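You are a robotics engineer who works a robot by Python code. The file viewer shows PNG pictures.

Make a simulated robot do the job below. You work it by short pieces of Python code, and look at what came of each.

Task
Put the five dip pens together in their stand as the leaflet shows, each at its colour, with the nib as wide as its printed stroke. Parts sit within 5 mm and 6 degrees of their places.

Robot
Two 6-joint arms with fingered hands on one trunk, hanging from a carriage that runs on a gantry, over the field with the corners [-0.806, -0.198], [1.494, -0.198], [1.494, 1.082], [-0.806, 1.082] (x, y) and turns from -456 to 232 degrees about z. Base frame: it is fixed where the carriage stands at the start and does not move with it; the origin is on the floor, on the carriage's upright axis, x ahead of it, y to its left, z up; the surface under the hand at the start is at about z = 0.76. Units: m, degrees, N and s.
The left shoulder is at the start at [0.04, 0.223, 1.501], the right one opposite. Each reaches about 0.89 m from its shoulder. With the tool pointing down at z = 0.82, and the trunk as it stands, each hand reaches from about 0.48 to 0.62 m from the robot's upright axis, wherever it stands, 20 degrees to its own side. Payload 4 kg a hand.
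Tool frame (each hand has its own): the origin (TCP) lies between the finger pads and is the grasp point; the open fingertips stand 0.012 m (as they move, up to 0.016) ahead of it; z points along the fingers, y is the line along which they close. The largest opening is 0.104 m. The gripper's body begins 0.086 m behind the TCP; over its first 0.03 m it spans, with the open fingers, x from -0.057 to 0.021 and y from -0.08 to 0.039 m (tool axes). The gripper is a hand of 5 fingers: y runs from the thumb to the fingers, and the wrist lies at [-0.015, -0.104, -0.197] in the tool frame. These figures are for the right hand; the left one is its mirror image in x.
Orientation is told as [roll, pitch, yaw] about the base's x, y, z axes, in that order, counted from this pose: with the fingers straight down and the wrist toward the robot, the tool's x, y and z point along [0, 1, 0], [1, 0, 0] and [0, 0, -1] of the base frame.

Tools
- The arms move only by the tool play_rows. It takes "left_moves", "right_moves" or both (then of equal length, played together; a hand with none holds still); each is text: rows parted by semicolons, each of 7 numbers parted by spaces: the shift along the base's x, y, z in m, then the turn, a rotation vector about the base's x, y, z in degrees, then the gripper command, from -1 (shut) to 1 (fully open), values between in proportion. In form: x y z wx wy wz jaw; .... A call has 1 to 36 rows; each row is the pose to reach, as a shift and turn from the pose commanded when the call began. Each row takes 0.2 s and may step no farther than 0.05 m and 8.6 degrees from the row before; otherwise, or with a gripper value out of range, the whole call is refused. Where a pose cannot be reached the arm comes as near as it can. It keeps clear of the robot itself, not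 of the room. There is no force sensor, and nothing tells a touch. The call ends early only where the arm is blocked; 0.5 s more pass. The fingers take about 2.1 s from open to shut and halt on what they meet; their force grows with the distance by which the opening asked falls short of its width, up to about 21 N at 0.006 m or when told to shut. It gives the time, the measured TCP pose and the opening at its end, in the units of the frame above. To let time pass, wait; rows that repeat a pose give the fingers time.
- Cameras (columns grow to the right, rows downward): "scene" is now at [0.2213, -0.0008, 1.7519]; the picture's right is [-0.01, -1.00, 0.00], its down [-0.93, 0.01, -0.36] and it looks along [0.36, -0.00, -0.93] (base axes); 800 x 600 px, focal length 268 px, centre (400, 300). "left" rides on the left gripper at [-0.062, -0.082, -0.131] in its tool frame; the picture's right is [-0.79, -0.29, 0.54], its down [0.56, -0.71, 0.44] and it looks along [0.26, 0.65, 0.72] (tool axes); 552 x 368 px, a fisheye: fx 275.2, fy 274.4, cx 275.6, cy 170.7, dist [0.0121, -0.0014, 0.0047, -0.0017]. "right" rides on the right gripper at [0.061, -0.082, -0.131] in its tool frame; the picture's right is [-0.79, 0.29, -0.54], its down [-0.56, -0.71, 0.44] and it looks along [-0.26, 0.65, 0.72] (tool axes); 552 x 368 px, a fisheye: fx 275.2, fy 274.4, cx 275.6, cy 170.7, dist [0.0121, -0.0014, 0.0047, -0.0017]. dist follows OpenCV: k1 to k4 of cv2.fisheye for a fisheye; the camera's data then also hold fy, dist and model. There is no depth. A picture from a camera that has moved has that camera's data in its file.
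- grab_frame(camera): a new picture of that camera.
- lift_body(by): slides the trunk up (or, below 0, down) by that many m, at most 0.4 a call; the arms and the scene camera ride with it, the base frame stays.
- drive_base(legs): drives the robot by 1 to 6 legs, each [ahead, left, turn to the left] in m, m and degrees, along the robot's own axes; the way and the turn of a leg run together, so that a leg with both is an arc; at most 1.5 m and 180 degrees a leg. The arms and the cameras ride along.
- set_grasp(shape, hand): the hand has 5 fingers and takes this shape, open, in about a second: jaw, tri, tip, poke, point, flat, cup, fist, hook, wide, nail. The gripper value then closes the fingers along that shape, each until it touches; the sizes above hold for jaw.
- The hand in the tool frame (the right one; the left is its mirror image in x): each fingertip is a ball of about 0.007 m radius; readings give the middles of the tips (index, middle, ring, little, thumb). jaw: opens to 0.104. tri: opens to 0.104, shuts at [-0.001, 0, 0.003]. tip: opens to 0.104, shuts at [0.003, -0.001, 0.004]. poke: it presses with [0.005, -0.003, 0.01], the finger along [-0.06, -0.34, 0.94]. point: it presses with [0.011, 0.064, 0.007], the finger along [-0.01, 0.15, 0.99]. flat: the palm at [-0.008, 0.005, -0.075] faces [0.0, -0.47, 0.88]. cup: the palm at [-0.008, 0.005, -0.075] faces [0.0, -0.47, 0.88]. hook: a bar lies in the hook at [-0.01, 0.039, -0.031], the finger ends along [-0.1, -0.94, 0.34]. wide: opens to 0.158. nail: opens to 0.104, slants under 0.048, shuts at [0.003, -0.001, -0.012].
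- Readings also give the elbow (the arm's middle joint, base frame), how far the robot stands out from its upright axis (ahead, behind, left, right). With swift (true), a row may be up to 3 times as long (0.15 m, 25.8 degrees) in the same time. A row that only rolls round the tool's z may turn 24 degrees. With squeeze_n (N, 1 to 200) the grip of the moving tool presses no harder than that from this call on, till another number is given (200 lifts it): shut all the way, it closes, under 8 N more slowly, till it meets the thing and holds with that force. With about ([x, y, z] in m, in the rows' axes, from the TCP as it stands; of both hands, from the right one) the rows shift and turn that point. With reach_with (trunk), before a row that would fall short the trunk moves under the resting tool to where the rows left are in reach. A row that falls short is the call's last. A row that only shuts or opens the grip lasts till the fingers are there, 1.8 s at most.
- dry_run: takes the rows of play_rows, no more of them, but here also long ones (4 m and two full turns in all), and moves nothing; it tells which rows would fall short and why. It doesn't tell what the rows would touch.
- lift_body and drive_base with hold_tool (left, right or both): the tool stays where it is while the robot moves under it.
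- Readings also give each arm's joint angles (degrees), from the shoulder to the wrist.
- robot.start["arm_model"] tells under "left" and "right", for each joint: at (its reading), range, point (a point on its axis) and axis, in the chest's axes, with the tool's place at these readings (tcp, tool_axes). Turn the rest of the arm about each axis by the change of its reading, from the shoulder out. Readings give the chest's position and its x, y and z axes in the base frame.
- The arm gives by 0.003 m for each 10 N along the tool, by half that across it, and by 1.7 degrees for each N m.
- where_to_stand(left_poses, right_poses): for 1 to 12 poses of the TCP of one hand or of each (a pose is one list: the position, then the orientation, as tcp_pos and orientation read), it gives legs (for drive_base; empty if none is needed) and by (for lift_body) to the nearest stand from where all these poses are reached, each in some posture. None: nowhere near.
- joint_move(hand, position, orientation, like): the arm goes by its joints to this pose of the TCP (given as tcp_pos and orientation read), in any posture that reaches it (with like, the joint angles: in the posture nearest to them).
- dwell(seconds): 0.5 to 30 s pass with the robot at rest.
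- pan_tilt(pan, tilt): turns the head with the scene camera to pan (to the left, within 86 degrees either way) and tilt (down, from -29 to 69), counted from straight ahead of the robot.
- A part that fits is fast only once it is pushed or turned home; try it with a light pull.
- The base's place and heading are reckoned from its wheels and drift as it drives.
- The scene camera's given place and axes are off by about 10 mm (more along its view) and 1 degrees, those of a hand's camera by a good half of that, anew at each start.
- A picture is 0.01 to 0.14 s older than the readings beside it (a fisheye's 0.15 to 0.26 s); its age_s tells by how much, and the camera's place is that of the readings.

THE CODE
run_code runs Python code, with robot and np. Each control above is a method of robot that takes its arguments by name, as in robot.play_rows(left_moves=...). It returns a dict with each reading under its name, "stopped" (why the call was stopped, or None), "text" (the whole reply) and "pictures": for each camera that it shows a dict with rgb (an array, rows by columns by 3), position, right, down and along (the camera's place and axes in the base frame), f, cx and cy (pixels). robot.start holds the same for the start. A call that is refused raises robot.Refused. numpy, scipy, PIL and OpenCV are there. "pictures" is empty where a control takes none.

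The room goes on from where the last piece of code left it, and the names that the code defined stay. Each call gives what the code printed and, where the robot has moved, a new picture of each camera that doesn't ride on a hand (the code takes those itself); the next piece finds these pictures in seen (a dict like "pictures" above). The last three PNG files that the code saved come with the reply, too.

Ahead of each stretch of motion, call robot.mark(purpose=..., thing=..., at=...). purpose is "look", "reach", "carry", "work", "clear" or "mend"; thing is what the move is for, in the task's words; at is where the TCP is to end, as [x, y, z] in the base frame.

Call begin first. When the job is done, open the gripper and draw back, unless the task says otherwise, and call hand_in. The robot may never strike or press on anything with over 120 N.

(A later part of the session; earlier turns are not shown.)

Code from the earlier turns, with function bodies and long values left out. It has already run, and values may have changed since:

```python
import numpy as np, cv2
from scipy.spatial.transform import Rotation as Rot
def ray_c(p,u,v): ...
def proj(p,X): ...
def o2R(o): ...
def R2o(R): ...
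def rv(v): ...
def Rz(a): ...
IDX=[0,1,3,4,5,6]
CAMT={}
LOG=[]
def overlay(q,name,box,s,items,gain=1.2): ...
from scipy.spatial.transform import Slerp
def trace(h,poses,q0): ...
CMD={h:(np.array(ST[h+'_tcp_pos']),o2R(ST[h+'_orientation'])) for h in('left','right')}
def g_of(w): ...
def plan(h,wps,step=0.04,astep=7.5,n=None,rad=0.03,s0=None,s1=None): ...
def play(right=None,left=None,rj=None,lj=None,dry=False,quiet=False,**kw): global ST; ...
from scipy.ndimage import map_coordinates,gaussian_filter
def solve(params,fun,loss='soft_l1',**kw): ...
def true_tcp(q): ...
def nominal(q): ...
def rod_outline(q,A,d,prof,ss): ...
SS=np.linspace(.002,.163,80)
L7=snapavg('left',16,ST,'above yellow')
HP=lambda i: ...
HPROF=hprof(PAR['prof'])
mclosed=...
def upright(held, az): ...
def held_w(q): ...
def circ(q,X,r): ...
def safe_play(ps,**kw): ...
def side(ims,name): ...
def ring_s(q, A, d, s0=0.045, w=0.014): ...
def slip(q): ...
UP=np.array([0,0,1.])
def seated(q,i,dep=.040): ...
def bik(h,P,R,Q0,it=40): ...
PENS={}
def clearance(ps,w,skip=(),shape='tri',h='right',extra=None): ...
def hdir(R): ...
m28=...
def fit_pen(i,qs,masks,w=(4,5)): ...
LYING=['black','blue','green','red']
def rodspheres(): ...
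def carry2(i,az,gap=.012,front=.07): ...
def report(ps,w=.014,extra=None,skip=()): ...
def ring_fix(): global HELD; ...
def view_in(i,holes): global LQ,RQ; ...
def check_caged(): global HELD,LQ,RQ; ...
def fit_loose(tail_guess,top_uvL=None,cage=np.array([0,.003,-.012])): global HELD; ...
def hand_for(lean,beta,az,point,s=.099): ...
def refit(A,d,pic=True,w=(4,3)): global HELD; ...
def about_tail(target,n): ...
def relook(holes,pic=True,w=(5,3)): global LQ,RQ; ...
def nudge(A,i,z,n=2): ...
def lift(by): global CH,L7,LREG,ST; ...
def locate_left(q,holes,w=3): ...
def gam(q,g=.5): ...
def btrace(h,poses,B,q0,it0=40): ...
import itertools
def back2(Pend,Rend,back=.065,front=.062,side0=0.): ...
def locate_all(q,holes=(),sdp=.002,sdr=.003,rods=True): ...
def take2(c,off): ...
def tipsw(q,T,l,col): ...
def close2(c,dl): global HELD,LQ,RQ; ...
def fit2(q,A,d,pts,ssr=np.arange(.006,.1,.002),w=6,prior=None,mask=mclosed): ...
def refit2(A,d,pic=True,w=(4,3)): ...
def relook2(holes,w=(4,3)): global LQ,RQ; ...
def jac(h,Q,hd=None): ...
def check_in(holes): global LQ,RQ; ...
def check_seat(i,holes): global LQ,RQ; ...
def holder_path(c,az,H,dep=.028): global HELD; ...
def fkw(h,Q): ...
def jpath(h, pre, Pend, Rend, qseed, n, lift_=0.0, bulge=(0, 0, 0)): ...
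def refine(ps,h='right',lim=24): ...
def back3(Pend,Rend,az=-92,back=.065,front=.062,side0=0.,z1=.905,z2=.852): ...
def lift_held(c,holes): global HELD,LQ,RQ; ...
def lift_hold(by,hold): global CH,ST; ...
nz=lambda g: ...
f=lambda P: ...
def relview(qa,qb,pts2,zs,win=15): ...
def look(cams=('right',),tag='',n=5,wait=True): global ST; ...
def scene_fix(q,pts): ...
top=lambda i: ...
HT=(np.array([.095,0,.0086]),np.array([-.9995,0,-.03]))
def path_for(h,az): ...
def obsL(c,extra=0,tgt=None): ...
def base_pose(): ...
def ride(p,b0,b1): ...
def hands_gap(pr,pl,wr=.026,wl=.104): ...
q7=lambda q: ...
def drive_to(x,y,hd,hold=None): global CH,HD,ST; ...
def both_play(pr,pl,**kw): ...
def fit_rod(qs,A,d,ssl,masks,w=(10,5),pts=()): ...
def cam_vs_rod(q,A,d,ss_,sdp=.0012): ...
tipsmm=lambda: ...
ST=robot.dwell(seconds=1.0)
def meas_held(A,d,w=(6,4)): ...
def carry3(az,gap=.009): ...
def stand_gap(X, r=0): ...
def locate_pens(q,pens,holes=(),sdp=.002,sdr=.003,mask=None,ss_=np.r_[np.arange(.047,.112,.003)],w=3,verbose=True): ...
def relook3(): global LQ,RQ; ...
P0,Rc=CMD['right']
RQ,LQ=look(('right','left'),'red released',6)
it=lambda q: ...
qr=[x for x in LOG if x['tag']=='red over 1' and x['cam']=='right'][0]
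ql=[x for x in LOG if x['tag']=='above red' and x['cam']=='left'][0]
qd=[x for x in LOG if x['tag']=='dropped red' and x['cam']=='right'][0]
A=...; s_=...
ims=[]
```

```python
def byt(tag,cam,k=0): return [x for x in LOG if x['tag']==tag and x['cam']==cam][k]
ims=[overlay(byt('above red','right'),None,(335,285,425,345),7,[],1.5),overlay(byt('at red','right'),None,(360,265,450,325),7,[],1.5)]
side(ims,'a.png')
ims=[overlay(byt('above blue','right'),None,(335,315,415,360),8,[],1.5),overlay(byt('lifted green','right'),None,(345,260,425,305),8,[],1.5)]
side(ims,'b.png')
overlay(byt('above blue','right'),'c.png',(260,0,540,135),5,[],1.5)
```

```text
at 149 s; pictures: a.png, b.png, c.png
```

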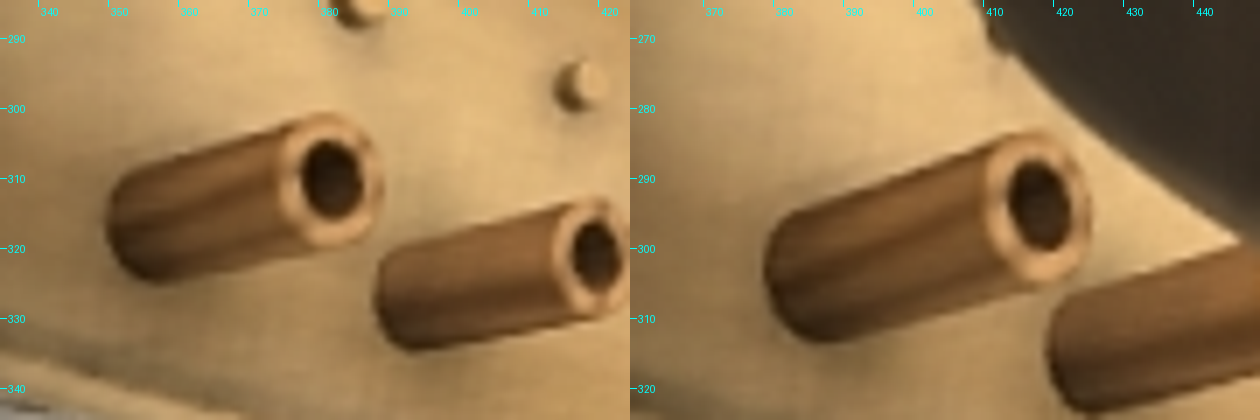

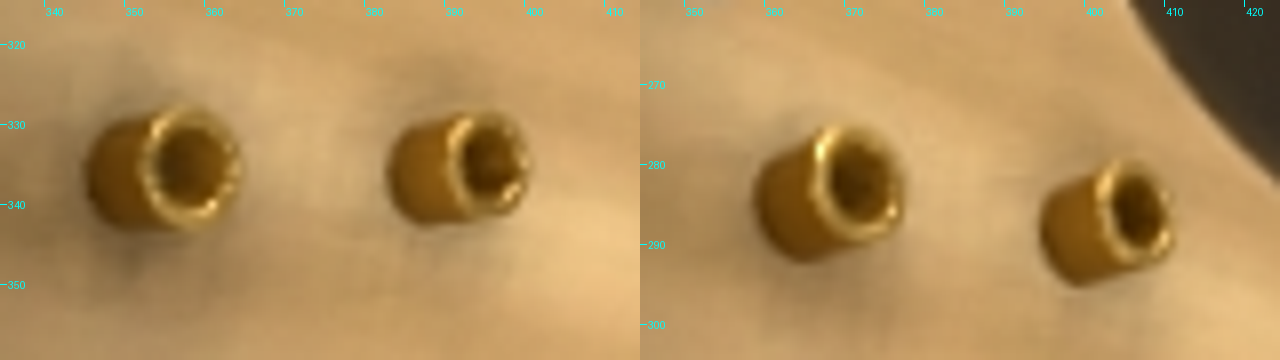

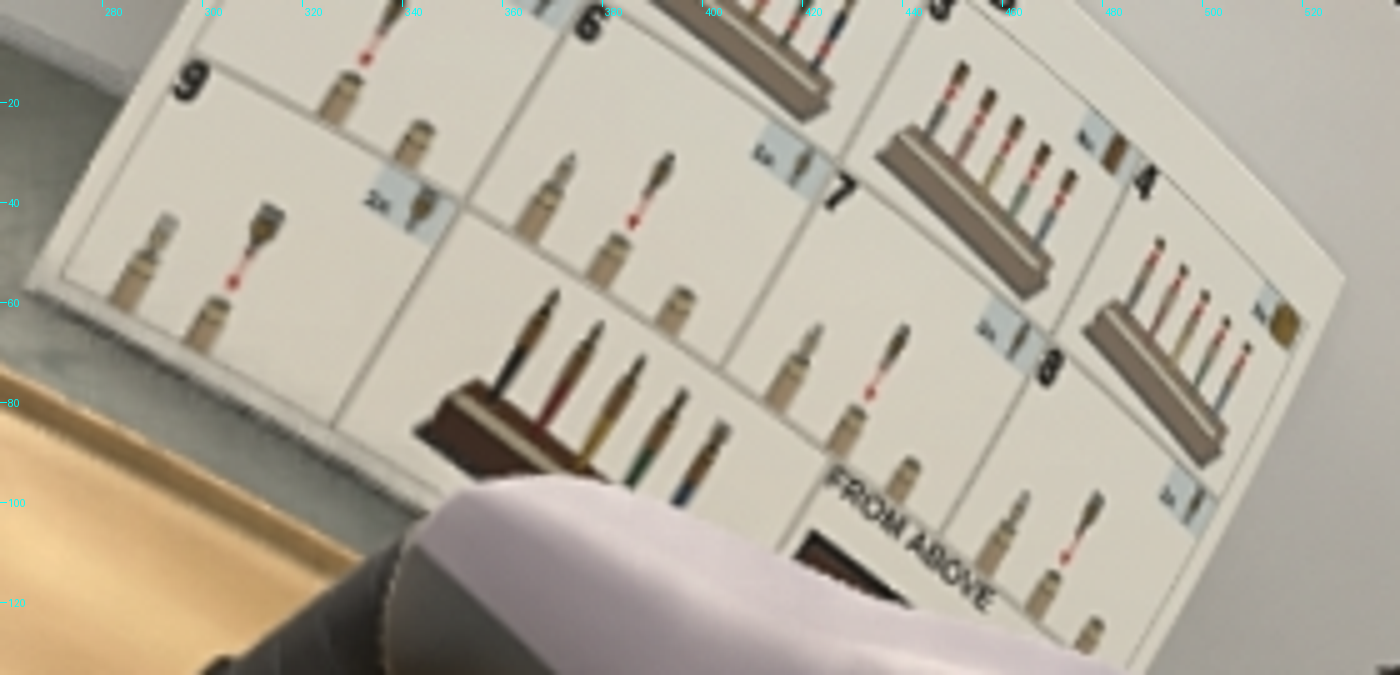

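```python
def colgrad(q,pts,nn,t):
    # colour gradient magnitude along normals
    X=pts[:,None,:]+nn[:,None,:]*t[None,:,None];im=q.setdefault('sm',np.stack([gaussian_filter(np.sqrt(q['rgb'][...,c].astype(float))*16,.5) for c in range(3)],-1))
    S=lambda X:np.stack([map_coordinates(im[...,c],[X[...,1],X[...,0]],order=3,mode='nearest',prefilter=False) for c in range(3)],-1)
    return np.linalg.norm(S(X+.5*nn[:,None,:])-S(X-.5*nn[:,None,:]),axis=-1)
def basis(d): b1=np.cross(d,[.3,.5,.8]);b1/=np.linalg.norm(b1);return b1,np.cross(d,b1)
def cyl_pts(q,B,d,r,h,ri=None,n=10,parts='sbti'):
    # visible outline of a sleeve: 3D points and their outward image normals
    o=q['position'];v=o-(B+d*h/2);v-=d*(v@d);D=np.linalg.norm(v);v/=D;w=np.cross(d,v);a0=np.arccos(min(1,r/D));X=[];T=[]
    if 's' in parts:
        for sg in(-1,1):
            for s in np.linspace(.1,.9,n): X.append(B+d*h*s+r*(v*np.cos(a0)+sg*w*np.sin(a0)));T.append(d)
    def arc(c,rr,aa):
        for a in aa: X.append(c+rr*(v*np.cos(a)+w*np.sin(a)));T.append(-v*np.sin(a)+w*np.cos(a))
    above=(o-B)@d>h;below=(o-B)@d<0
    if 'b' in parts: arc(B,r,np.linspace(-1.2,1.2,n)+(np.pi if below else 0))
    if 't' in parts: arc(B+d*h,r,np.linspace(-1.2,1.2,n)+(np.pi if above else 0))
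    if 'i' in parts and ri and above: arc(B+d*h,ri,np.linspace(0,2*np.pi,2*n,endpoint=False))
    X=np.array(X);T=np.array(T);uv=proj(q,X);tt=proj(q,X+1e-4*T)-uv;tt/=np.linalg.norm(tt,axis=1)[:,None];return uv,np.c_[-tt[:,1],tt[:,0]],X
def edge_find(q,uv,nn,w,thr=4,mask=None):
    t=np.arange(-w-.25,w+.26,.25);G=colgrad(q,uv,nn,t);Gw=G*np.exp(-(t/(1.2*w))**2/2);j=Gw[:,1:-1].argmax(1)+1;ar=np.arange(len(uv))
    a,b,c=G[ar,j-1],G[ar,j],G[ar,j+1];ok=(b>thr)&(b>=a)&(b>=c);dn=np.minimum(a-2*b+c,-1e-6);hh,ww=q['rgb'].shape[:2]
    ok&=(uv[:,0]>3)&(uv[:,0]<ww-4)&(uv[:,1]>3)&(uv[:,1]<hh-4)
    if mask is not None: ok&=mask[np.clip(uv[:,1].round().astype(int),0,hh-1),np.clip(uv[:,0].round().astype(int),0,ww-1)]==0
    return uv+nn*(t[j]+.125*(a-c)/dn)[:,None],ok
def cyl_draw(q,B,d,r,h,ri=None,col='cyan'):
    b1,b2=basis(d);t=np.linspace(0,2*np.pi,32);c=lambda C,rr:proj(q,C+rr*(np.outer(np.cos(t),b1)+np.outer(np.sin(t),b2)))
    return [(c(B,r),col),(c(B+d*h,r),col)]+([(c(B+d*h,ri),col)] if ri else [])+[(x,col) for x in rod_outline(q,B,d,lambda s:0*s+r,np.linspace(0,h,5))]
qa,qb,qc_=byt('at red','right',1),byt('closed green','right'),byt('lifted red','right')
LYING[:]=['red'];locate_all(qa,[]);locate_all(qb,[3]);LYING[:]=[];nominal(qc_)
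ims=[]
for q in(qa,qb,qc_):
    it=[]
    for x,y in((0.006,0.031),(-0.041,0.0275)): it+=cyl_draw(q,np.array([x,y,.766]),UP,.0075,.033,.0048)
    for x,y in((0.0065,-0.0425),(-0.038,-0.055)): it+=cyl_draw(q,np.array([x,y,.766]),UP,.0062,.011,.0045)
    ims.append(overlay(q,None,(330,200,480,368),3.2,it,1.4))
side(ims,'a.png')
```

```text
locate rods/rings/holes 1 1 0 true-cmd [2.3 0.5 0. ] true-read [ 2.2  0.8 -0.1] [ 0.   -0.05 -0.09] sd [0.4 1.  1.6]
  locate rods/rings/holes 1 1 0 true-cmd [4.5 1.9 1.7] true-read [ 1.6  0.2 -0.8] [ 0.   -0.06 -0.21] sd [0.4 0.5 1.7]
at 149 s; pictures: a.png
```

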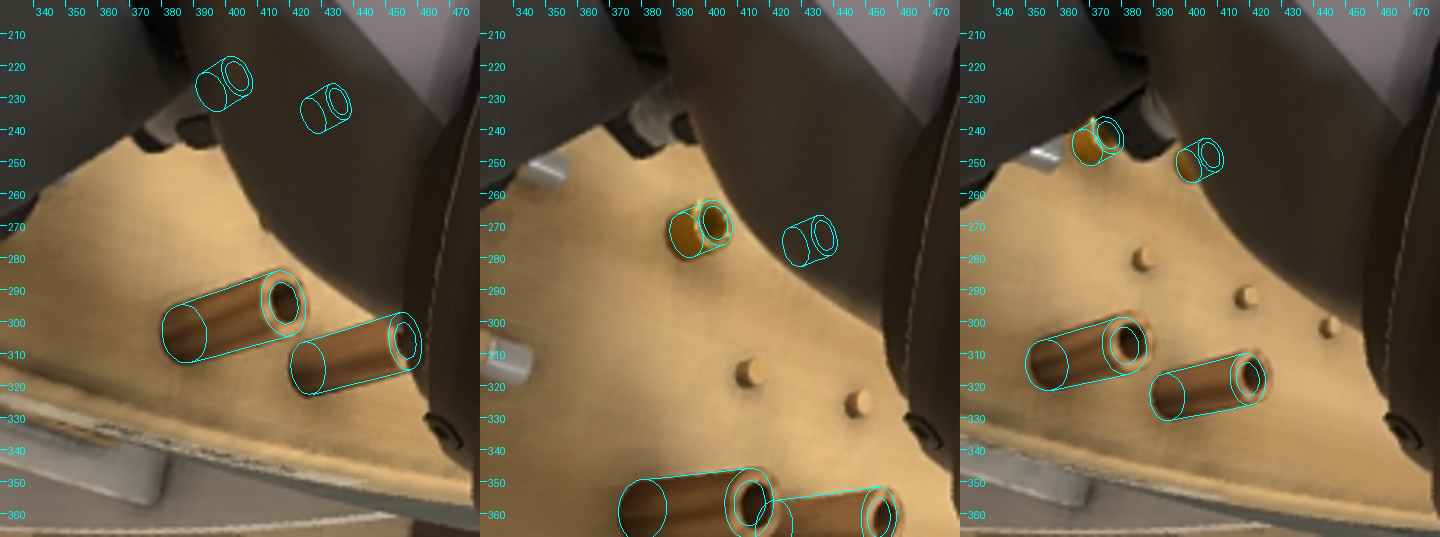

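```python
def fit_cyls(views,x0,size0,z0=.766,w=(2.5,1.3,1.),free=True,masks=None):
    # views: list of (q,[indices]); common size
    P={'xy':np.array(x0,float).ravel(),'sz':np.array(size0,float),'off':np.zeros(2*len(views))}
    for ww in w:
        obs=[]
        for k,(q,idx) in enumerate(views):
            for i in idx:
                B=np.r_[P['xy'][2*i:2*i+2],z0];uv,nn,X=cyl_pts(q,B,UP,*P['sz']);e,ok=edge_find(q,uv+P['off'][2*k:2*k+2],nn,ww,mask=m28 if q['cam']=='right' else None);obs.append((k,q,i,e,nn,ok))
        def f(P_):
            r=[(((cyl_pts(q,np.r_[P_['xy'][2*i:2*i+2],z0],UP,*P_['sz'])[0]+P_['off'][2*k:2*k+2]-e)*nn).sum(1)/.3)[ok] for k,q,i,e,nn,ok in obs]
            return np.concatenate(r+[P_['off']/1.0,(P_['sz']-size0)/(.002 if free else 1e-6)])
        P,sd,s=solve(P,f,loss='cauchy')
    return P,sd
P_,sd=fit_cyls([(qa,[0]),(qc_,[0,1])],[(0.006,0.031),(-0.041,0.0275)],(.0078,.034,.0047));print('grip',P_,sd['sz']);PG=P_
qe=byt('lifted green','right');qf=byt('above blue','right');qh=byt('lifted blue','right',1)
P_,sd=fit_cyls([(qe,[0,1]),(qf,[0,1]),(qh,[0])],[(0.0065,-0.0425),(-0.038,-0.055)],(.0062,.011,.0043));print('ferrule',P_,sd['sz']);PF=P_
ims=[]
for q,k,PP,idx in((qa,0,PG,[0]),(qc_,1,PG,[0]),(qe,0,PF,[0]),(qf,1,PF,[0])):
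    B=np.r_[PP['xy'][:2],.766];it=[(u+PP['off'][2*k:2*k+2],c) for u,c in cyl_draw(q,B,UP,*PP['sz'])];c=proj(q,B+[0,0,PP['sz'][1]*.6])[0].astype(int);R_=26 if PP is PG else 14
    ims.append(overlay(q,None,(c[0]-R_,c[1]-R_,c[0]+R_,c[1]+R_),180/R_,it,1.5))
side(ims,'a.png')
# neck and socket of the yellow holder, from the nearest picture
A,d,E=fit_pen(2,[qd,ql],[mclosed,None],w=(6,4))
for s in(.108,.112,.122,.13,.14,.15,.156,.159):
    X=A+s*d;v=X-qd['position'];n_=np.cross(d,v);n_/=np.linalg.norm(n_);rr=HPROF(np.array(s));uv=proj(qd,np.array([X+rr*n_,X-rr*n_]));nn=(uv[0]-uv[1]);L=np.linalg.norm(nn);nn/=L
    e,ok=edge_find(qd,uv,np.array([nn,nn]),2.);print(s,round(float((e[0]-e[1])@nn/L*rr*1000),2),ok)
overlay(qd,'b.png',(175,235,305,315),9,[(l,'cyan') for l in rod_outline(qd,A,d,HPROF,SS)],1.3)
```

```text
grip {'xy': array([ 0.0056,  0.0303, -0.041 ,  0.0271]), 'sz': array([0.0081, 0.0339, 0.0047]), 'off': array([-0.7923,  0.8638,  1.1842, -0.3268])} [0.     0.0001 0.0001]
ferrule {'xy': array([ 0.0073, -0.0416, -0.0375, -0.0535]), 'sz': array([0.0066, 0.0114, 0.0046]), 'off': array([ 0.0886, -0.0295, -0.0281,  0.405 , -0.0874,  0.4614])} [0.0001 0.0001 0.    ]
pen 2 at rim [-0.1  0.3  0. ] top [ -2.9   6.6 123.2] lean [-1.3  2.9] 1.154242227601736
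0.108 6.67 [False False]
0.112 6.61 [False False]
0.122 4.3 [False  True]
0.13 4.24 [ True False]
0.14 4.35 [False False]
0.15 4.26 [ True  True]
0.156 3.72 [False  True]
0.159 3.68 [ True  True]
at 149 s; pictures: a.png, b.png
```

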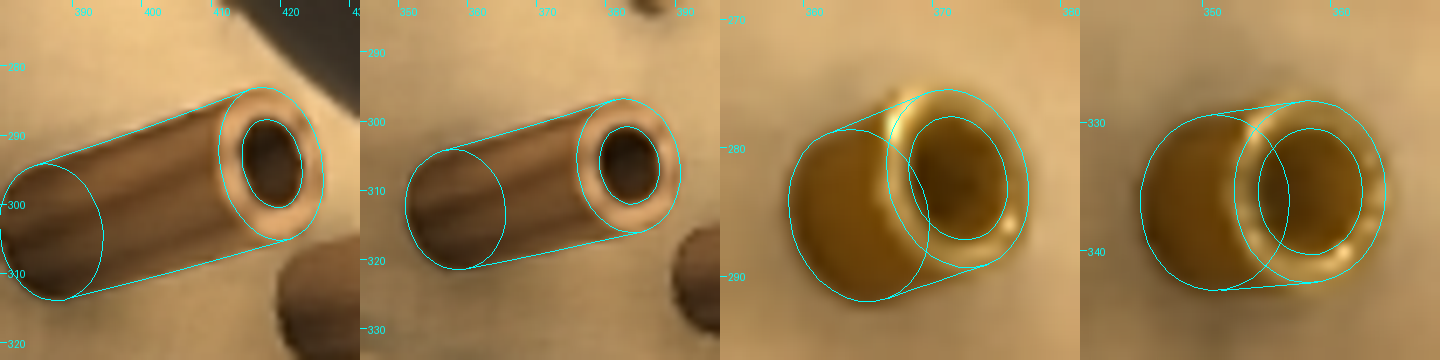

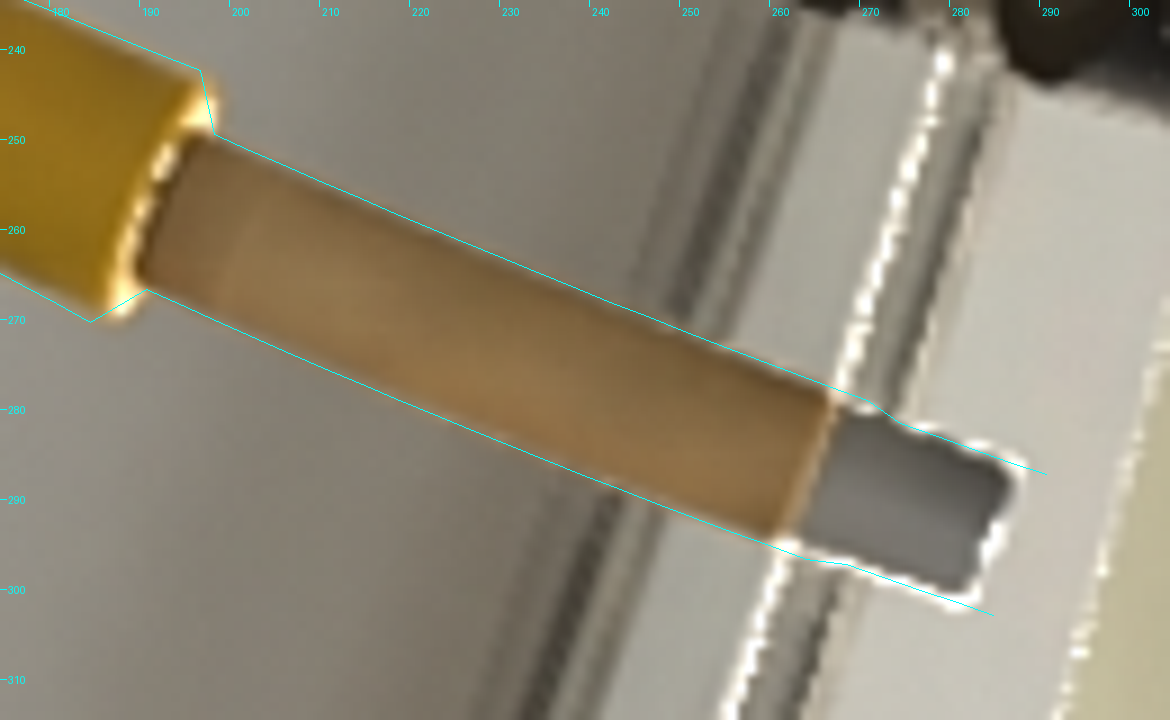

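```python
GSZ=(.008,.034,.0047);FSZ=(.0065,.0112,.0045);ZT=.766
GRIPS={'a':(0.0056,0.0303,ZT),'b':(-0.041,0.0271,ZT),'c':(0.009,-0.1465,ZT),'d':(0.0175,-0.2725,ZT),'e':(-0.2835,-0.032,.7615)}
FERS={'a':(0.0073,-0.0416,ZT),'b':(-0.0375,-0.0535,ZT),'c':(0.06,-0.2275,ZT),'d':(0.021,-0.211,ZT),'e':(-0.1485,-0.135,ZT)}
Rd=lambda yaw:o2R([0,0,yaw])
bases=np.array(list(itertools.product(np.arange(.29,.50,.035),np.arange(.33,.55,.035),[1.32,1.36,1.40,1.44],np.arange(-80,-40,5.))));print(len(bases))
def score(h,poses,seed):
    M,SV,QS=btrace(h,poses,bases,seed);return np.minimum(M.min(0)/15,SV.min(0)/4),QS
seed=[10,30,80,30,-55,20]
pen_sc={}
for i in range(5):
    for yaw in(-30,-45,-60,-75,-90): pen_sc[i,yaw]=score('right',[(np.r_[HP(i)[:2],z],Rd(yaw)) for z in(.985,.91)],seed)[0]
pick_sc={}
for nm,D_ in(('g',GRIPS),('f',FERS)):
    for k,p in D_.items():
        for yaw in(-60,-90,-120,-150): pick_sc[nm+k,yaw]=score('right',[(np.array(p)+[0,0,z],Rd(yaw)) for z in(.1,.012)],seed)[0]
pk=np.min([np.max([pick_sc[nm+k,y] for y in(-60,-90,-120,-150)],0) for nm in'gf' for k in'abcde'],0)
pn=np.min([pen_sc[0,-30],pen_sc[0,-45]]+[pen_sc[i,y] for i in(1,2,3,4) for y in(-45,-60,-75)],0)
PL,RL=L7['cmd'];cL=PL+RL@CAMT['left'][0]
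def obsL(c,tgt,pix=(455,150),roll=0):
    # left hand pose: camera at c, target at pix, rolled as in the first watching pose
    dt=CAMT['left'][1]@ray_c(L7,*pix);dw=np.array(tgt)-np.array(c);dw/=np.linalg.norm(dw)
    R=rv(dw*roll)@Rot.align_vectors([dw,[0,0,1]],[dt,RL.T@[0,0,1]],weights=[1e4,1])[0].as_matrix();return np.array(c)-R@CAMT['left'][0],R
tg=np.r_[HP(2)[:2],.93];lc=[(x,y,z) for x in(.70,.76,.82) for y in(-.12,-.08,-.04,0,.04) for z in(.95,1.0)]
LS=np.array([score('left',[obsL(c,tg)],[33,-5,48,90,-55,-100])[0] for c in lc]).T
azs=np.array([np.degrees(np.arctan2(c[1]-tg[1],c[0]-tg[0])) for c in lc]);dist=np.array([np.linalg.norm(np.array(c)-tg) for c in lc]);cost=azs+dist*100
bestL=np.where(LS>.55,cost,999).min(1);ok=np.minimum(pk,pn)
for thr in(1.,.75):
    print('thr',thr)
    for j in np.argsort(np.where(ok>thr,bestL-ok*5,999))[:8]:
        k=np.where(LS[j]>.55,cost,999).argmin();print(bases[j].round(3),pk[j].round(2),pn[j].round(2),lc[k],azs[k].round(0),dist[k].round(2),LS[j,k].round(2))
```

```text
1344
thr 1.0
[  0.29   0.33   1.32 -80.  ] -2.34 -28.8 (0.7, -0.12, 0.95) 16.0 0.25 0.76
[  0.29   0.33   1.32 -75.  ] -4.74 -21.75 (0.7, -0.12, 1.0) 16.0 0.26 1.26
[  0.29   0.33   1.32 -70.  ] -11.69 -16.9 (0.7, -0.12, 1.0) 16.0 0.26 0.88
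[  0.29   0.33   1.32 -65.  ] -17.72 -12.55 (0.7, -0.08, 1.0) 25.0 0.27 1.38
[  0.29   0.33   1.32 -60.  ] -22.57 -8.53 (0.7, -0.08, 1.0) 25.0 0.27 1.05
[  0.29   0.33   1.32 -55.  ] -26.8 -4.72 (0.7, -0.04, 0.95) 32.0 0.28 0.64
[  0.29   0.33   1.32 -50.  ] -26.61 -1.1 (0.7, -0.04, 1.0) 32.0 0.29 1.0
[  0.29   0.33   1.32 -45.  ] -32.42 -0.7 (0.7, 0, 0.95) 39.0 0.31 0.73
thr 0.75
[  0.29   0.33   1.32 -80.  ] -2.34 -28.8 (0.7, -0.12, 0.95) 16.0 0.25 0.76
[  0.29   0.33   1.32 -75.  ] -4.74 -21.75 (0.7, -0.12, 1.0) 16.0 0.26 1.26
[  0.29   0.33   1.32 -70.  ] -11.69 -16.9 (0.7, -0.12, 1.0) 16.0 0.26 0.88
[  0.29   0.33   1.32 -65.  ] -17.72 -12.55 (0.7, -0.08, 1.0) 25.0 0.27 1.38
[  0.29   0.33   1.32 -60.  ] -22.57 -8.53 (0.7, -0.08, 1.0) 25.0 0.27 1.05
[  0.29   0.33   1.32 -55.  ] -26.8 -4.72 (0.7, -0.04, 0.95) 32.0 0.28 0.64
[  0.29   0.33   1.32 -50.  ] -26.61 -1.1 (0.7, -0.04, 1.0) 32.0 0.29 1.0
[  0.29   0.33   1.32 -45.  ] -32.42 -0.7 (0.7, 0, 0.95) 39.0 0.31 0.73
at 149 s; pictures: none, as the robot has not moved
```

```python
PK={nm+k:np.max([pick_sc[nm+k,y] for y in(-60,-90,-120,-150)],0) for nm in'gf' for k in'abcde'}
PN=[np.max([pen_sc[i,y] for y in((-30,-45) if i==0 else(-45,-60))],0) for i in range(5)]
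allm=np.array(list(PK.values())+PN).T
print(list(PK))
for j in np.argsort(-allm.min(1))[:8]: print(bases[j].round(3),allm[j].round(1),bestL[j].round(0))
print('without ge')
m2=np.delete(allm,4,1).min(1)
for j in np.argsort(-m2)[:8]: print(bases[j].round(3),allm[j].round(1),bestL[j].round(0))
j=np.argmax(m2);print({k:round(float(v[j]),1) for k,v in pen_sc.items()});print({k:round(float(v[j]),1) for k,v in pick_sc.items()})
```

```text
['ga', 'gb', 'gc', 'gd', 'ge', 'fa', 'fb', 'fc', 'fd', 'fe']
[  0.36   0.47   1.36 -65.  ] [1.5 1.1 2.1 0.5 0.5 1.8 1.7 2.  2.  1.7 0.7 0.8 0.9 1.1 1.6] 70.0
[  0.36   0.4    1.44 -55.  ] [1.  0.6 2.3 1.2 0.5 1.6 1.3 1.9 2.  1.6 1.1 0.7 1.1 1.7 1.9] 78.0
[  0.395   0.435   1.4   -60.   ] [1.  0.4 2.1 0.9 0.6 1.7 1.5 1.8 1.8 1.6 1.3 1.  1.3 1.9 2. ] 70.0
[  0.43    0.435   1.36  -70.   ] [1.2 0.5 2.3 0.8 0.8 1.7 1.5 1.9 1.9 1.7 0.7 0.4 0.7 1.1 1.6] 61.0
[  0.29    0.435   1.44  -55.   ] [1.9 1.5 2.3 0.7 0.6 2.2 2.2 1.6 1.6 2.  0.4 0.8 0.8 1.  1.5] 999.0
[  0.325   0.435   1.44  -55.   ] [1.6 1.2 2.2 0.4 0.7 2.2 2.  1.5 1.6 1.8 1.2 1.  1.1 1.5 2. ] 999.0
[  0.36    0.435   1.4   -60.   ] [1.5 0.9 2.2 1.3 0.4 1.9 1.7 1.8 1.9 1.7 1.1 0.8 0.9 1.3 2. ] 78.0
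[  0.36    0.435   1.4   -65.   ] [2.  1.6 2.3 0.6 1.2 2.1 2.  1.8 1.8 2.  0.7 0.3 0.4 0.7 1.3] 70.0
without ge
[  0.29    0.435   1.44  -50.   ] [1.5 1.1 2.3 1.2 0.2 2.1 1.8 1.7 1.8 1.8 1.2 1.2 1.2 1.6 2.1] 999.0
[  0.29   0.47   1.36 -55.  ] [ 1.4  1.   1.8  1.9 -0.8  1.4  1.2  2.2  2.2  0.9  1.   1.2  1.3  1.4  1.9] 999.0
[  0.29   0.47   1.4  -50.  ] [ 1.5  0.9  2.   1.4 -3.9  1.7  1.5  2.   1.9  1.3  1.3  1.6  1.7  1.9  2.2] 999.0
[  0.325   0.47    1.36  -60.   ] [ 1.5  1.   2.   1.5 -3.6  1.6  1.4  2.1  2.1  1.4  0.9  1.   1.1  1.2  1.7] 78.0
[  0.29    0.435   1.4   -55.   ] [ 1.7  1.2  2.1  1.7 -2.3  1.8  1.7  2.   2.2  1.5  1.1  0.8  0.8  1.   1.6] 999.0
[  0.36    0.435   1.4   -60.   ] [1.5 0.9 2.2 1.3 0.4 1.9 1.7 1.8 1.9 1.7 1.1 0.8 0.9 1.3 2. ] 78.0
[  0.325   0.435   1.4   -55.   ] [ 1.3  0.7  2.1  1.7 -3.4  1.8  1.5  2.   2.1  1.4  1.2  1.   1.   1.5  2.1] 78.0
[  0.325   0.435   1.44  -50.   ] [1.2 0.7 2.2 0.9 0.3 1.7 1.4 1.6 1.8 1.6 1.6 1.4 1.6 2.1 2.2] 999.0
{(0, -30): 1.2, (0, -45): 1.2, (0, -60): 1.0, (0, -75): 0.8, (0, -90): -0.0, (1, -30): 1.6, (1, -45): 1.2, (1, -60): 0.9, (1, -75): 0.6, (1, -90): 0.5, (2, -30): 1.6, (2, -45): 1.2, (2, -60): 0.9, (2, -75): 0.5, (2, -90): 0.4, (3, -30): 2.0, (3, -45): 1.6, (3, -60): 1.2, (3, -75): 0.8, (3, -90): 0.5, (4, -30): 2.2, (4, -45): 2.1, (4, -60): 1.7, (4, -75): 1.2, (4, -90): 0.8}
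{('ga', -60): -7.5, ('ga', -90): 0.3, ('ga', -120): 0.9, ('ga', -150): 1.5, ('gb', -60): -10.9, ('gb', -90): -0.7, ('gb', -120): 0.4, ('gb', -150): 1.1, ('gc', -60): 0.6, ('gc', -90): 0.9, ('gc', -120): 1.8, ('gc', -150): 2.3, ('gd', -60): -0.6, ('gd', -90): 0.7, ('gd', -120): 1.2, ('gd', -150): -0.3, ('ge', -60): -4.5, ('ge', -90): -1.5, ('ge', -120): -14.4, ('ge', -150): 0.2, ('fa', -60): -7.3, ('fa', -90): 0.7, ('fa', -120): 1.4, ('fa', -150): 2.1, ('fb', -60): -2.2, ('fb', -90): 0.3, ('fb', -120): 1.1, ('fb', -150): 1.8, ('fc', -60): 0.8, ('fc', -90): 1.1, ('fc', -120): 1.7, ('fc', -150): 1.6, ('fd', -60): 0.7, ('fd', -90): 1.0, ('fd', -120): 1.7, ('fd', -150): 1.8, ('fe', -60): -2.5, ('fe', -90): -1.3, ('fe', -120): 0.9, ('fe', -150): 1.8}
at 149 s; pictures: none, as the robot has not moved
```

```python
bases=np.array(list(itertools.product(np.arange(.32,.43,.02),np.arange(.38,.49,.02),[1.36,1.39,1.42],np.arange(-70,-49,4.))));print(len(bases))
pen_sc={};pick_sc={}
for i in range(5):
    for yaw in(-25,-50,-60): pen_sc[i,yaw]=score('right',[(np.r_[HP(i)[:2],z],Rd(yaw)) for z in(.985,.91)],seed)[0]
YW=(-90,-110,-130,-150,-170)
for nm,D_ in(('g',GRIPS),('f',FERS)):
    for k,p in D_.items():
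        for yaw in YW: pick_sc[nm+k,yaw]=score('right',[(np.array(p)+[0,0,z],Rd(yaw)) for z in(.1,.03 if nm=='g' else .012)],[-10,50,80,30,-40,20])[0]
PK={nm+k:np.max([pick_sc[nm+k,y] for y in YW],0) for nm in'gf' for k in'abcde'}
PN=[pen_sc[0,-25]]+[pen_sc[i,-50] for i in(1,2)]+[pen_sc[i,-60] for i in(3,4)]
allm=np.array(list(PK.values())+PN).T;ok=allm.min(1);good=np.argsort(-ok)[:60];bases_all=bases;bases=bases_all[good]
lc=[((x,y,z),pix,ro) for x in(.68,.73,.78) for y in(-.08,-.05,-.02,.01,.04) for z in(.95,1.0) for pix in((440,150),(480,170)) for ro in(-20,0,20)]
LS=np.array([score('left',[obsL(c,tg,pix,ro)],[33,-5,48,90,-55,-100])[0] for c,pix,ro in lc]).T
azs=np.array([np.degrees(np.arctan2(c[0][1]-tg[1],c[0][0]-tg[0])) for c in lc]);dist=np.array([np.linalg.norm(np.array(c[0])-tg) for c in lc])
gap=np.array([min(hands_gap((np.r_[HP(0)[:2],z],Rd(-25)),obsL(c,tg,pix,ro)) for z in(.91,.97)) for c,pix,ro in lc]);cost=azs+dist*100+999*(gap<45)
for n_,j in enumerate(good[:25]):
    k=np.where(LS[n_]>.6,cost,999).argmin();print(bases_all[j].round(3),allm[j].round(1),lc[k],azs[k].round(0),dist[k].round(2),LS[n_,k].round(2),gap[k])
```

```text
648
[  0.34   0.46   1.42 -54.  ] [1.5 1.4 2.2 1.  1.  1.9 1.8 1.7 1.8 1.6 1.  1.4 1.4 1.6 2.1] ((0.68, -0.08, 0.95), (440, 150), -20) 27.0 0.25 -9.42 -14
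[  0.38   0.46   1.39 -58.  ] [1.4 1.  2.  1.2 1.  1.5 1.4 1.9 2.  1.5 1.5 1.3 1.4 1.6 2.1] ((0.68, 0.01, 1.0), (480, 170), 20) 42.0 0.3 0.76 55
[  0.38   0.46   1.39 -62.  ] [1.6 1.3 2.3 1.  1.2 1.8 1.7 1.7 1.9 1.6 1.1 0.9 1.1 1.1 1.7] ((0.73, 0.01, 1.0), (440, 150), 20) 37.0 0.34 0.66 62
[  0.38   0.44   1.42 -58.  ] [1.7 1.3 2.2 1.  0.9 1.9 1.8 1.7 1.7 1.5 1.4 1.  1.2 1.5 2.1] ((0.68, 0.01, 1.0), (480, 170), 20) 42.0 0.3 0.8 55
[  0.36   0.44   1.42 -58.  ] [1.6 1.5 2.3 1.2 1.2 2.  1.9 1.7 1.8 1.7 1.3 0.9 1.  1.2 1.8] ((0.68, 0.01, 1.0), (480, 170), 20) 42.0 0.3 0.6 55
[  0.38   0.48   1.36 -62.  ] [1.1 0.9 2.1 1.1 0.9 1.5 1.5 1.9 2.  1.5 0.9 1.2 1.3 1.3 1.9] ((0.73, 0.01, 1.0), (440, 150), 20) 37.0 0.34 0.62 62
[  0.36   0.46   1.42 -54.  ] [1.7 1.2 2.2 0.8 0.9 1.9 1.7 1.7 1.7 1.4 1.3 1.5 1.6 1.8 2.2] ((0.68, 0.04, 1.0), (440, 150), 20) 46.0 0.32 0.62 61
[  0.4    0.44   1.39 -62.  ] [1.4 1.1 2.1 1.2 1.1 1.6 1.6 1.9 1.9 1.6 1.3 0.8 1.  1.3 2. ] ((0.73, 0.01, 1.0), (440, 150), 0) 37.0 0.34 0.92 55
[  0.42   0.46   1.36 -66.  ] [1.2 0.8 2.2 0.9 0.9 1.5 1.5 1.9 2.  1.5 1.2 0.9 1.1 1.2 1.9] ((0.73, -0.02, 1.0), (480, 170), 0) 32.0 0.33 0.63 46
[  0.36   0.46   1.39 -58.  ] [1.4 1.2 2.1 1.3 0.8 1.7 1.5 2.  2.  1.5 1.3 1.1 1.2 1.4 2. ] ((0.68, 0.01, 1.0), (480, 170), 20) 42.0 0.3 0.67 55
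[  0.38   0.42   1.42 -58.  ] [1.5 1.1 2.2 1.5 1.  1.8 1.7 1.9 1.9 1.6 1.3 0.8 1.1 1.3 2. ] ((0.73, 0.01, 1.0), (440, 150), 20) 37.0 0.34 0.69 62
[  0.38   0.44   1.42 -54.  ] [1.3 0.7 2.  1.2 0.8 1.7 1.6 1.8 1.8 1.4 1.7 1.3 1.7 2.  2. ] ((0.73, 0.04, 1.0), (440, 150), 20) 41.0 0.36 0.63 89
[  0.34   0.44   1.42 -58.  ] [1.6 1.7 2.4 1.3 1.1 2.1 1.9 1.8 1.8 1.9 1.1 0.7 0.8 0.9 1.5] ((0.68, 0.04, 1.0), (440, 150), -20) 46.0 0.32 0.62 67
[  0.4    0.46   1.36 -66.  ] [1.2 1.  2.2 1.2 1.  1.6 1.6 1.9 2.1 1.6 1.  0.7 0.9 0.9 1.6] ((0.73, -0.02, 1.0), (480, 170), 20) 32.0 0.33 0.74 58
[  0.36   0.44   1.42 -54.  ] [1.5 1.  2.1 1.3 0.7 1.7 1.6 1.9 1.8 1.6 1.6 1.2 1.5 1.7 2.1] ((0.68, 0.04, 1.0), (440, 150), 0) 46.0 0.32 0.66 57
[  0.4    0.42   1.42 -58.  ] [1.3 0.9 2.1 1.3 0.7 1.8 1.6 1.8 1.8 1.4 1.5 0.9 1.3 1.6 1.9] ((0.73, 0.01, 1.0), (440, 150), 20) 37.0 0.34 0.92 62
[  0.36   0.46   1.39 -62.  ] [1.7 1.5 2.3 1.2 1.2 1.9 1.8 1.8 1.9 1.8 0.7 0.8 0.9 0.9 1.4] ((0.68, 0.01, 1.0), (480, 170), -20) 42.0 0.3 0.62 54
[  0.4    0.46   1.39 -58.  ] [1.2 0.7 2.  1.  0.8 1.5 1.3 1.9 1.9 1.4 1.6 1.4 1.6 1.9 2. ] ((0.73, 0.04, 1.0), (440, 150), 0) 41.0 0.36 0.9 82
[  0.4    0.46   1.39 -62.  ] [1.5 1.2 2.2 0.7 0.8 1.7 1.7 1.7 1.8 1.4 1.3 1.1 1.2 1.4 2.1] ((0.73, 0.01, 1.0), (440, 150), 20) 37.0 0.34 0.88 62
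[  0.38   0.44   1.39 -62.  ] [1.4 1.3 2.2 1.4 1.1 1.8 1.6 2.  2.  1.6 1.1 0.7 0.8 1.  1.6] ((0.73, 0.01, 1.0), (440, 150), 0) 37.0 0.34 0.71 55
[  0.38   0.44   1.42 -62.  ] [1.7 1.7 2.3 0.7 0.9 2.1 2.  1.5 1.6 1.4 1.1 0.7 0.8 1.  1.6] ((0.68, 0.01, 1.0), (480, 170), -20) 42.0 0.3 0.67 54
[  0.4    0.4    1.42 -58.  ] [1.1 0.7 2.1 1.7 0.8 1.7 1.6 2.  2.1 1.5 1.2 0.7 1.2 1.4 1.6] ((0.73, 0.01, 1.0), (440, 150), 0) 37.0 0.34 0.92 55
[  0.36   0.46   1.42 -50.  ] [1.2 0.6 1.9 0.9 0.7 1.6 1.5 1.8 1.8 1.4 1.7 1.8 2.1 2.3 2.1] ((0.68, -0.08, 0.95), (440, 150), -20) 27.0 0.25 -10.39 -14
[  0.42   0.44   1.39 -66.  ] [1.6 1.3 2.3 0.8 0.7 1.8 1.8 1.7 1.8 1.4 1.1 0.6 0.8 1.  1.7] ((0.73, -0.02, 1.0), (480, 170), 20) 32.0 0.33 0.92 58
[  0.42   0.44   1.39 -62.  ] [1.3 0.9 2.1 1.1 0.6 1.6 1.5 1.9 1.9 1.4 1.4 1.  1.3 1.6 2. ] ((0.78, 0.01, 1.0), (440, 150), 20) 32.0 0.38 0.87 92
at 149 s; pictures: none, as the robot has not moved
```

```python
NB=(np.array([.385,.455,0]),-59.);DZ=.05;b0=base_pose()
def unride(p): P,R=ride(p,NB,b0);return P-[0,0,DZ],R
def sleeve_grasp(B,yaw,hz): R=Rd(yaw);return np.array(B)+[0,0,hz]+R[:,0]*.0015+R[:,1]*.0003,R
Gg,Rg=sleeve_grasp(GRIPS['b'],-135,.030);Hr=unride((Gg+[0,0,.055],Rg));Lo=obsL((.735,.03,.98),tg,(445,150),10);Hl=unride(Lo);print(Hr[0],R2o(Hr[1]),Hl[0],R2o(Hl[1]),Lo[0])
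P0,R0_=CMD['right'];w0=P0-hdir(R0_)*.075+[0,0,.008]
qs_=np.array(ST['right_joint angles'])[IDX]
for midyaw,mz in((-40,.93),(-20,.92),(-60,.92)):
    wa=w0+[-.01,.03,.015];Ra=upright(HT,-106);Ra=Rot.from_rotvec(Ra[:,1]*np.radians(-28)).as_matrix()@Ra
    wm=np.array([.44,-.04,mz]);Rm=o2R([-25,0,midyaw])
    pr=refine(plan('right',[(P0-hdir(R0_)*.04,R0_),(w0,R0_),(wa,Ra),(wm,Rm),(Hr[0]+[.03,0,.03],Slerp([0,1],Rot.from_matrix([Rm,Hr[1]]))(.85).as_matrix()),Hr],rad=.03,s0=.25))
    print(R2o(Ra).round(0),clearance(pr,.028)[:12]);report(pr,.028,skip=(1,))
print(trace('right',pr,ST['right_joint angles']).round(0))
```

```text
[ 0.2217 -0.0246  0.801 ] [   0.     0.  -121.1] [ 0.965  -0.0062  0.945 ] [  21.3766  -57.8542 -130.5367] [ 0.6858 -0.1348  0.995 ]
[-116.    0.  -16.] [ 8. 26. 61. 70. 75. 82. 88. 90. 94. 98. 97. 97.]
n 31 pens 16.0 left hand 274 margin -14.0 sv 1.4 maxdq 21.0 end [-61.  56. 107.  -8. -56. 130.]
[-116.    0.  -16.] [ 8. 25. 60. 69. 74. 81. 87. 89. 92. 95. 97. 97.]
n 36 pens 15.0 left hand 274 margin -98.0 sv 0.0 maxdq 28.0 end [-61.  56. 107.  -8. -56. 130.]
[-116.    0.  -16.] [ 8. 25. 60. 69. 74. 81. 87. 90. 94. 97. 96. 95.]
n 30 pens 15.0 left hand 274 margin 2.0 sv 2.4 maxdq 14.0 end [-61.  56. 107.  -8. -56. 130.]
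[[ -11.   25.   74. -114.  -27.   54.    0.   48.    5.   -1.]
 [ -13.   23.   77. -113.  -28.   50.    0.   46.    5.   -1.]
 [ -17.   19.   82. -112.  -29.   45.    0.   42.    5.   -1.]
 [ -17.   19.   80. -124.  -36.   52.    0.   40.    6.   -1.]
 [ -17.   18.   76. -133.  -43.   57.    0.   31.    7.   -1.]
 [ -15.   18.   71. -140.  -51.   60.    0.   24.    8.   -1.]
 [ -15.   17.   70. -141.  -55.   60.    0.   23.    8.   -1.]
 [ -18.   16.   75. -133.  -52.   58.    0.   31.    8.   -1.]
 [ -20.   14.   80. -125.  -49.   55.    0.   37.    8.   -1.]
 [ -22.   13.   85. -116.  -46.   50.    0.   36.    7.   -1.]
 [ -23.   11.   90. -107.  -44.   45.    0.   34.    7.   -1.]
 [ -24.   10.   95.  -97.  -43.   39.    0.   31.    6.   -1.]
 [ -25.    9.  100.  -86.  -43.   32.    0.   29.    6.   -1.]
 [ -26.    7.  104.  -75.  -45.   25.    0.   28.    6.   -1.]
 [ -26.    7.  109.  -63.  -48.   18.    0.   27.    6.   -1.]
 [ -26.    7.  114.  -53.  -53.   14.    0.   28.    7.   -1.]
 [ -25.    9.  119.  -43.  -59.   12.    0.   25.    8.   -1.]
 [ -26.   13.  123.  -34.  -66.   13.    0.   21.    8.   -1.]
 [ -26.   19.  126.  -24.  -72.   17.    0.   18.    7.   -1.]
 [ -29.   26.  129.  -16.  -76.   27.    0.   15.    6.   -1.]
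 [ -34.   33.  128.  -15.  -74.   41.    0.   16.    5.   -1.]
 [ -39.   38.  126.  -15.  -73.   55.    0.   18.    5.   -1.]
 [ -45.   44.  125.  -14.  -71.   70.    0.   19.    4.   -1.]
 [ -50.   49.  123.  -13.  -70.   84.    0.   16.    4.   -1.]
 [ -55.   54.  121.  -12.  -68.   98.    0.   11.    3.   -1.]
 [ -60.   59.  118.  -11.  -65.  112.    0.    6.    3.   -1.]
 [ -64.   62.  115.  -10.  -62.  124.    0.    2.    2.   -1.]
 [ -64.   61.  111.   -9.  -59.  129.    0.    2.    3.   -1.]
 [ -62.   58.  108.   -8.  -57.  129.    0.    4.    4.   -1.]
 [ -61.   56.  107.   -8.  -56.  130.    0.    5.    5.   -1.]]
at 149 s; pictures: none, as the robot has not moved
```

```python
bases=np.array([[.385,.455,1.389,-59.]])
for nm,D_ in(('g',GRIPS),('f',FERS)):
    for k,p in D_.items(): print(nm+k,{y:round(float(score('right',[(np.array(p)+[0,0,z],Rd(y)) for z in(.1,.03 if nm=='g' else .012)],[-10,50,80,30,-40,20])[0][0]),1) for y in(-90,-105,-120,-135,-150,-165,-180)})
Gg,Rg=sleeve_grasp(GRIPS['b'],-160,.030);Hr=unride((Gg+[0,0,.055],Rg));print(Hr[0],R2o(Hr[1]))
for ay,midyaw,mz,mx,my in((-20,-60,.92,.44,-.06),(-10,-50,.92,.45,-.07),(-30,-70,.91,.42,-.06),(-20,-60,.90,.44,-.08)):
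    wa=w0+[-.015,.025,.015];Ra=o2R([-62,0,ay]);wm=np.array([mx,my,mz]);Rm=o2R([-25,0,midyaw])
    pr=refine(plan('right',[(P0-hdir(R0_)*.04,R0_),(w0,R0_),(wa,Ra),(wm,Rm),(Hr[0]+[.03,-.005,.025],Slerp([0,1],Rot.from_matrix([Rm,Hr[1]]))(.85).as_matrix()),Hr],rad=.03,s0=.25))
    print(clearance(pr,.028)[:18]);report(pr,.028,skip=(1,))
```

```text
ga {-90: -7.1, -105: -12.2, -120: 0.1, -135: 0.6, -150: 1.1, -165: 1.4, -180: 1.1}
gb {-90: -17.4, -105: -17.9, -120: -13.9, -135: -7.3, -150: 0.4, -165: 0.9, -180: 1.1}
gc {-90: 1.1, -105: 1.5, -120: 1.9, -135: 2.0, -150: 2.1, -165: 1.9, -180: 1.3}
gd {-90: 0.8, -105: 1.1, -120: 1.3, -135: 1.0, -150: -0.5, -165: -1.7, -180: -2.6}
ge {-90: -3.5, -105: -1.7, -120: -0.5, -135: 0.4, -150: 0.5, -165: 0.9, -180: 1.0}
fa {-90: -4.8, -105: 0.4, -120: 1.0, -135: 1.4, -150: 1.6, -165: 1.6, -180: 1.1}
fb {-90: -5.7, -105: -4.9, -120: 0.4, -135: 1.0, -150: 1.3, -165: 1.4, -180: 1.5}
fc {-90: 1.2, -105: 1.5, -120: 1.8, -135: 1.9, -150: 1.5, -165: 0.9, -180: -2.5}
fd {-90: 1.1, -105: 1.4, -120: 1.7, -135: 2.0, -150: 1.7, -165: 1.2, -180: -0.1}
fe {-90: 0.3, -105: 0.5, -120: 0.9, -135: 1.3, -150: 1.5, -165: 1.4, -180: 0.9}
[ 0.2212 -0.025   0.801 ] [   0.     0.  -146.1]
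[ 8. 26. 60. 68. 72. 77. 82. 83. 79. 77. 74. 73. 73. 66. 58. 54. 41. 38.]
n 27 pens 15.0 left hand 272 margin 16.0 sv 3.3 maxdq 20.0 end [-50.  51. 108.   5. -75. 134.]
[ 8. 26. 60. 67. 70. 72. 74. 78. 83. 81. 78. 76. 72. 71. 67. 57. 51. 46.]
n 29 pens 15.0 left hand 274 margin 16.0 sv 2.2 maxdq 20.0 end [-50.  51. 108.   5. -75. 134.]
[ 8. 26. 61. 69. 73. 75. 77. 76. 74. 69. 65. 66. 60. 56. 51. 41. 35. 42.]
n 26 pens 16.0 left hand 267 margin 16.0 sv 4.0 maxdq 15.0 end [-50.  51. 108.   5. -75. 134.]
[ 8. 26. 60. 68. 72. 77. 80. 79. 73. 69. 62. 58. 56. 49. 41. 39. 30. 27.]
n 27 pens 15.0 left hand 272 margin 16.0 sv 3.3 maxdq 20.0 end [-50.  51. 108.   5. -75. 134.]
at 149 s; pictures: none, as the robot has not moved
```

```python
Gg,Rg=sleeve_grasp(GRIPS['b'],-168,.030);Hr=unride((Gg+[0,0,.08],Rg))
wa=w0+[-.015,.025,.015];Ra=o2R([-62,0,-30]);wm=np.array([.42,-.055,.91]);Rm=o2R([-25,0,-70])
pr=refine(plan('right',[(P0-hdir(R0_)*.04,R0_),(w0,R0_),(wa,Ra),(wm,Rm),(Hr[0]+[.03,-.005,.02],Slerp([0,1],Rot.from_matrix([Rm,Hr[1]]))(.85).as_matrix()),Hr],rad=.03,s0=.25))
print(clearance(pr,.026));report(pr,.026,skip=(1,));pl=plan('left',[Hl],n=12)
sw=[ride((Hl[0]+[0,0,DZ],Hl[1]),b0,(b0[0]+(NB[0]-b0[0])*t,b0[1]+(NB[1]-b0[1])*t)) for t in np.linspace(0,1,7)];print(clearance(sw,.104,h='left'))
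robot.mark(purpose="reach",thing="grip sleeve",at=list(Gg))
both_play(pr,pl,rj=[g_of(.023)]*3+[g_of(.026)]*(len(pr)-3))
lift(DZ);drive_to(.385,.455,-59)
RQ,LQ,SQ=look(('right','left','scene'),'above grip b',6);nominal(RQ);nominal(LQ)
def parts_draw(q): return sum([cyl_draw(q,np.array(p),UP,*GSZ) for p in GRIPS.values()]+[cyl_draw(q,np.array(p),UP,*FSZ) for p in FERS.values()],[])
overlay(RQ,'a.png',(0,0,552,368),2.4,parts_draw(RQ),1.2);overlay(LQ,'b.png',(250,0,552,330),3.2,sum([seated(LQ,i) for i in PENS],[]),1.2)
```

```text
[  7.  26.  61.  69.  73.  75.  78.  77.  75.  71.  69.  70.  64.  61.  56.  46.  40.  43.  52.  62.  74.  90. 109. 106.  95.  89.  87.]
n 27 pens 16.0 left hand 267 margin 11.0 sv 3.0 maxdq 15.0 end [-55.  61. 113.  15. -80. 147.]
[426. 377. 329. 281. 235. 192. 154.]
DRY left hand would fall short: row 11, 12, 13 (row 11: the arm is stretched; short by 0.005 m and 1.0 degrees; the last pose is in reach with the trunk moved by -0.1 m; with reach_with the robot looks for a place from which the rows are in reach)
left fingertips at the last pose, as now bent (base frame): [[0.935, -0.03, 0.989], [0.954, -0.039, 0.993], [0.974, -0.044, 0.999], [1.001, -0.036, 1.009], [0.986, 0.013, 0.892]]
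right fingertips at the last pose, as now bent (base frame): [[0.21, -0.041, 0.823], [0.201, -0.026, 0.823], [0.217, -0.001, 0.883], [0.213, 0.015, 0.889], [0.238, -0.02, 0.824]]
Traceback (most recent call last):
  File "code151", line 7, in <module>
    both_play(pr,pl,rj=[g_of(.023)]*3+[g_of(.026)]*(len(pr)-3))
    ~~~~~~~~~^^^^^^^^^^^^^^^^^^^^^^^^^^^^^^^^^^^^^^^^^^^^^^^^^^
  File "code129", line 13, in both_play
    if 'every row is in reach' not in d['text'] or 'short' in d['text']: print('DRY',d['text']);raise RuntimeError('not in reach')
                                                                                                ^^^^^^^^^^^^^^^^^^^^^^^^^^^^^^^^^^
RuntimeError: not in reach
at 149 s; pictures: scene
```

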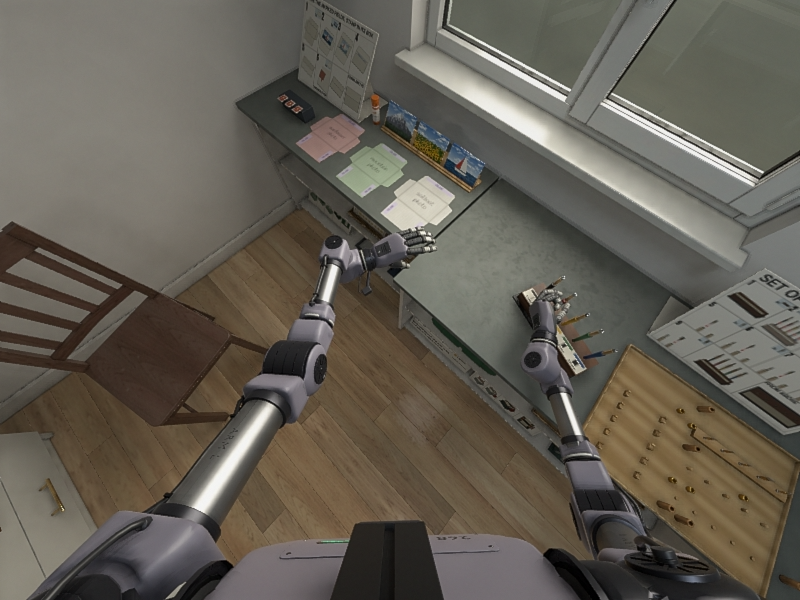

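```python
def left_options(base,tg,rposes,xs=(.66,.70,.74,.78),ys=(-.03,0,.02,.04,.06,.09),zs=(.95,.98,1.02),n=12):
    lc=[((x,y,z),pix,ro) for x in xs for y in ys for z in zs for pix in((400,150),(440,150),(480,170),(440,220),(440,90)) for ro in(-20,0,20,40)]
    PS=[obsL(c,tg,pix,ro) for c,pix,ro in lc];C_=Rz(base[3]);Pl=np.array([C_.T@(p[0]-base[:3]) for p in PS]);Rl=np.array([C_.T@p[1] for p in PS])
    Q,e,m=bik('left',Pl,Rl,[33,-5,48,90,-55,-100],40);out=[]
    for k in np.where(m>10)[0]:
        c=lc[k][0];g=min(hands_gap(r,PS[k]) for r in rposes)
        if g>55: out.append((np.degrees(np.arctan2(c[1]-tg[1],c[0]-tg[0]))+100*np.linalg.norm(np.array(c)-tg),lc[k],m[k].round(0),g,Q[k].round(0),PS[k]))
    out.sort(key=lambda x:x[0])
    for o in out[:n]: print(round(o[0]),*o[1:5],o[5][0].round(3))
    return out
opts=left_options(bases[0],tg,[(np.r_[HP(0)[:2],z],Rd(-25)) for z in(.91,.97)]+[(np.r_[HP(0)[:2]+[0,.06],.98],Rd(-60))])
```

```text
69 ((0.78, 0, 1.02), (440, 90), 40) 18.0 65 [  45.   -5.   46.   89.  -72. -134.] [ 0.708 -0.152  1.057]
69 ((0.74, 0, 1.02), (440, 90), 0) 15.0 57 [  50.   -8.   31.   76.  -56. -100.] [ 0.706 -0.164  0.98 ]
72 ((0.78, 0.02, 0.98), (440, 90), 40) 21.0 81 [  43.   -2.   40.  100.  -72. -142.] [ 0.719 -0.133  1.032]
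72 ((0.74, 0.02, 0.95), (440, 90), 40) 19.0 59 [  40.   -4.   39.  105.  -69. -148.] [ 0.692 -0.134  1.012]
73 ((0.78, 0.02, 1.02), (440, 90), 0) 13.0 96 [  52.   -3.   28.   82.  -61. -103.] [ 0.742 -0.145  0.984]
73 ((0.78, 0.02, 1.02), (440, 90), 20) 19.0 81 [  44.   -4.   47.   84.  -65. -113.] [ 0.732 -0.146  1.023]
73 ((0.78, 0.02, 1.02), (440, 90), 40) 19.0 73 [  39.   -4.   58.   88.  -70. -128.] [ 0.715 -0.135  1.058]
73 ((0.74, 0.02, 1.02), (480, 170), -20) 18.0 92 [ 45.  -5.  34.  91. -55. -84.] [ 0.713 -0.146  0.98 ]
73 ((0.74, 0.02, 1.02), (480, 170), 0) 19.0 73 [  44.   -4.   39.   96.  -61. -101.] [ 0.702 -0.148  1.019]
73 ((0.74, 0.02, 1.02), (480, 170), 20) 18.0 65 [  41.   -5.   47.   98.  -69. -115.] [ 0.684 -0.14   1.054]
73 ((0.74, 0.02, 1.02), (440, 90), -20) 15.0 85 [ 44.  -8.  40.  65. -55. -73.] [ 0.715 -0.133  0.943]
73 ((0.74, 0.02, 1.02), (440, 90), 0) 15.0 68 [ 40.  -8.  50.  70. -57. -89.] [ 0.713 -0.146  0.981]
at 149 s; pictures: none, as the robot has not moved
```

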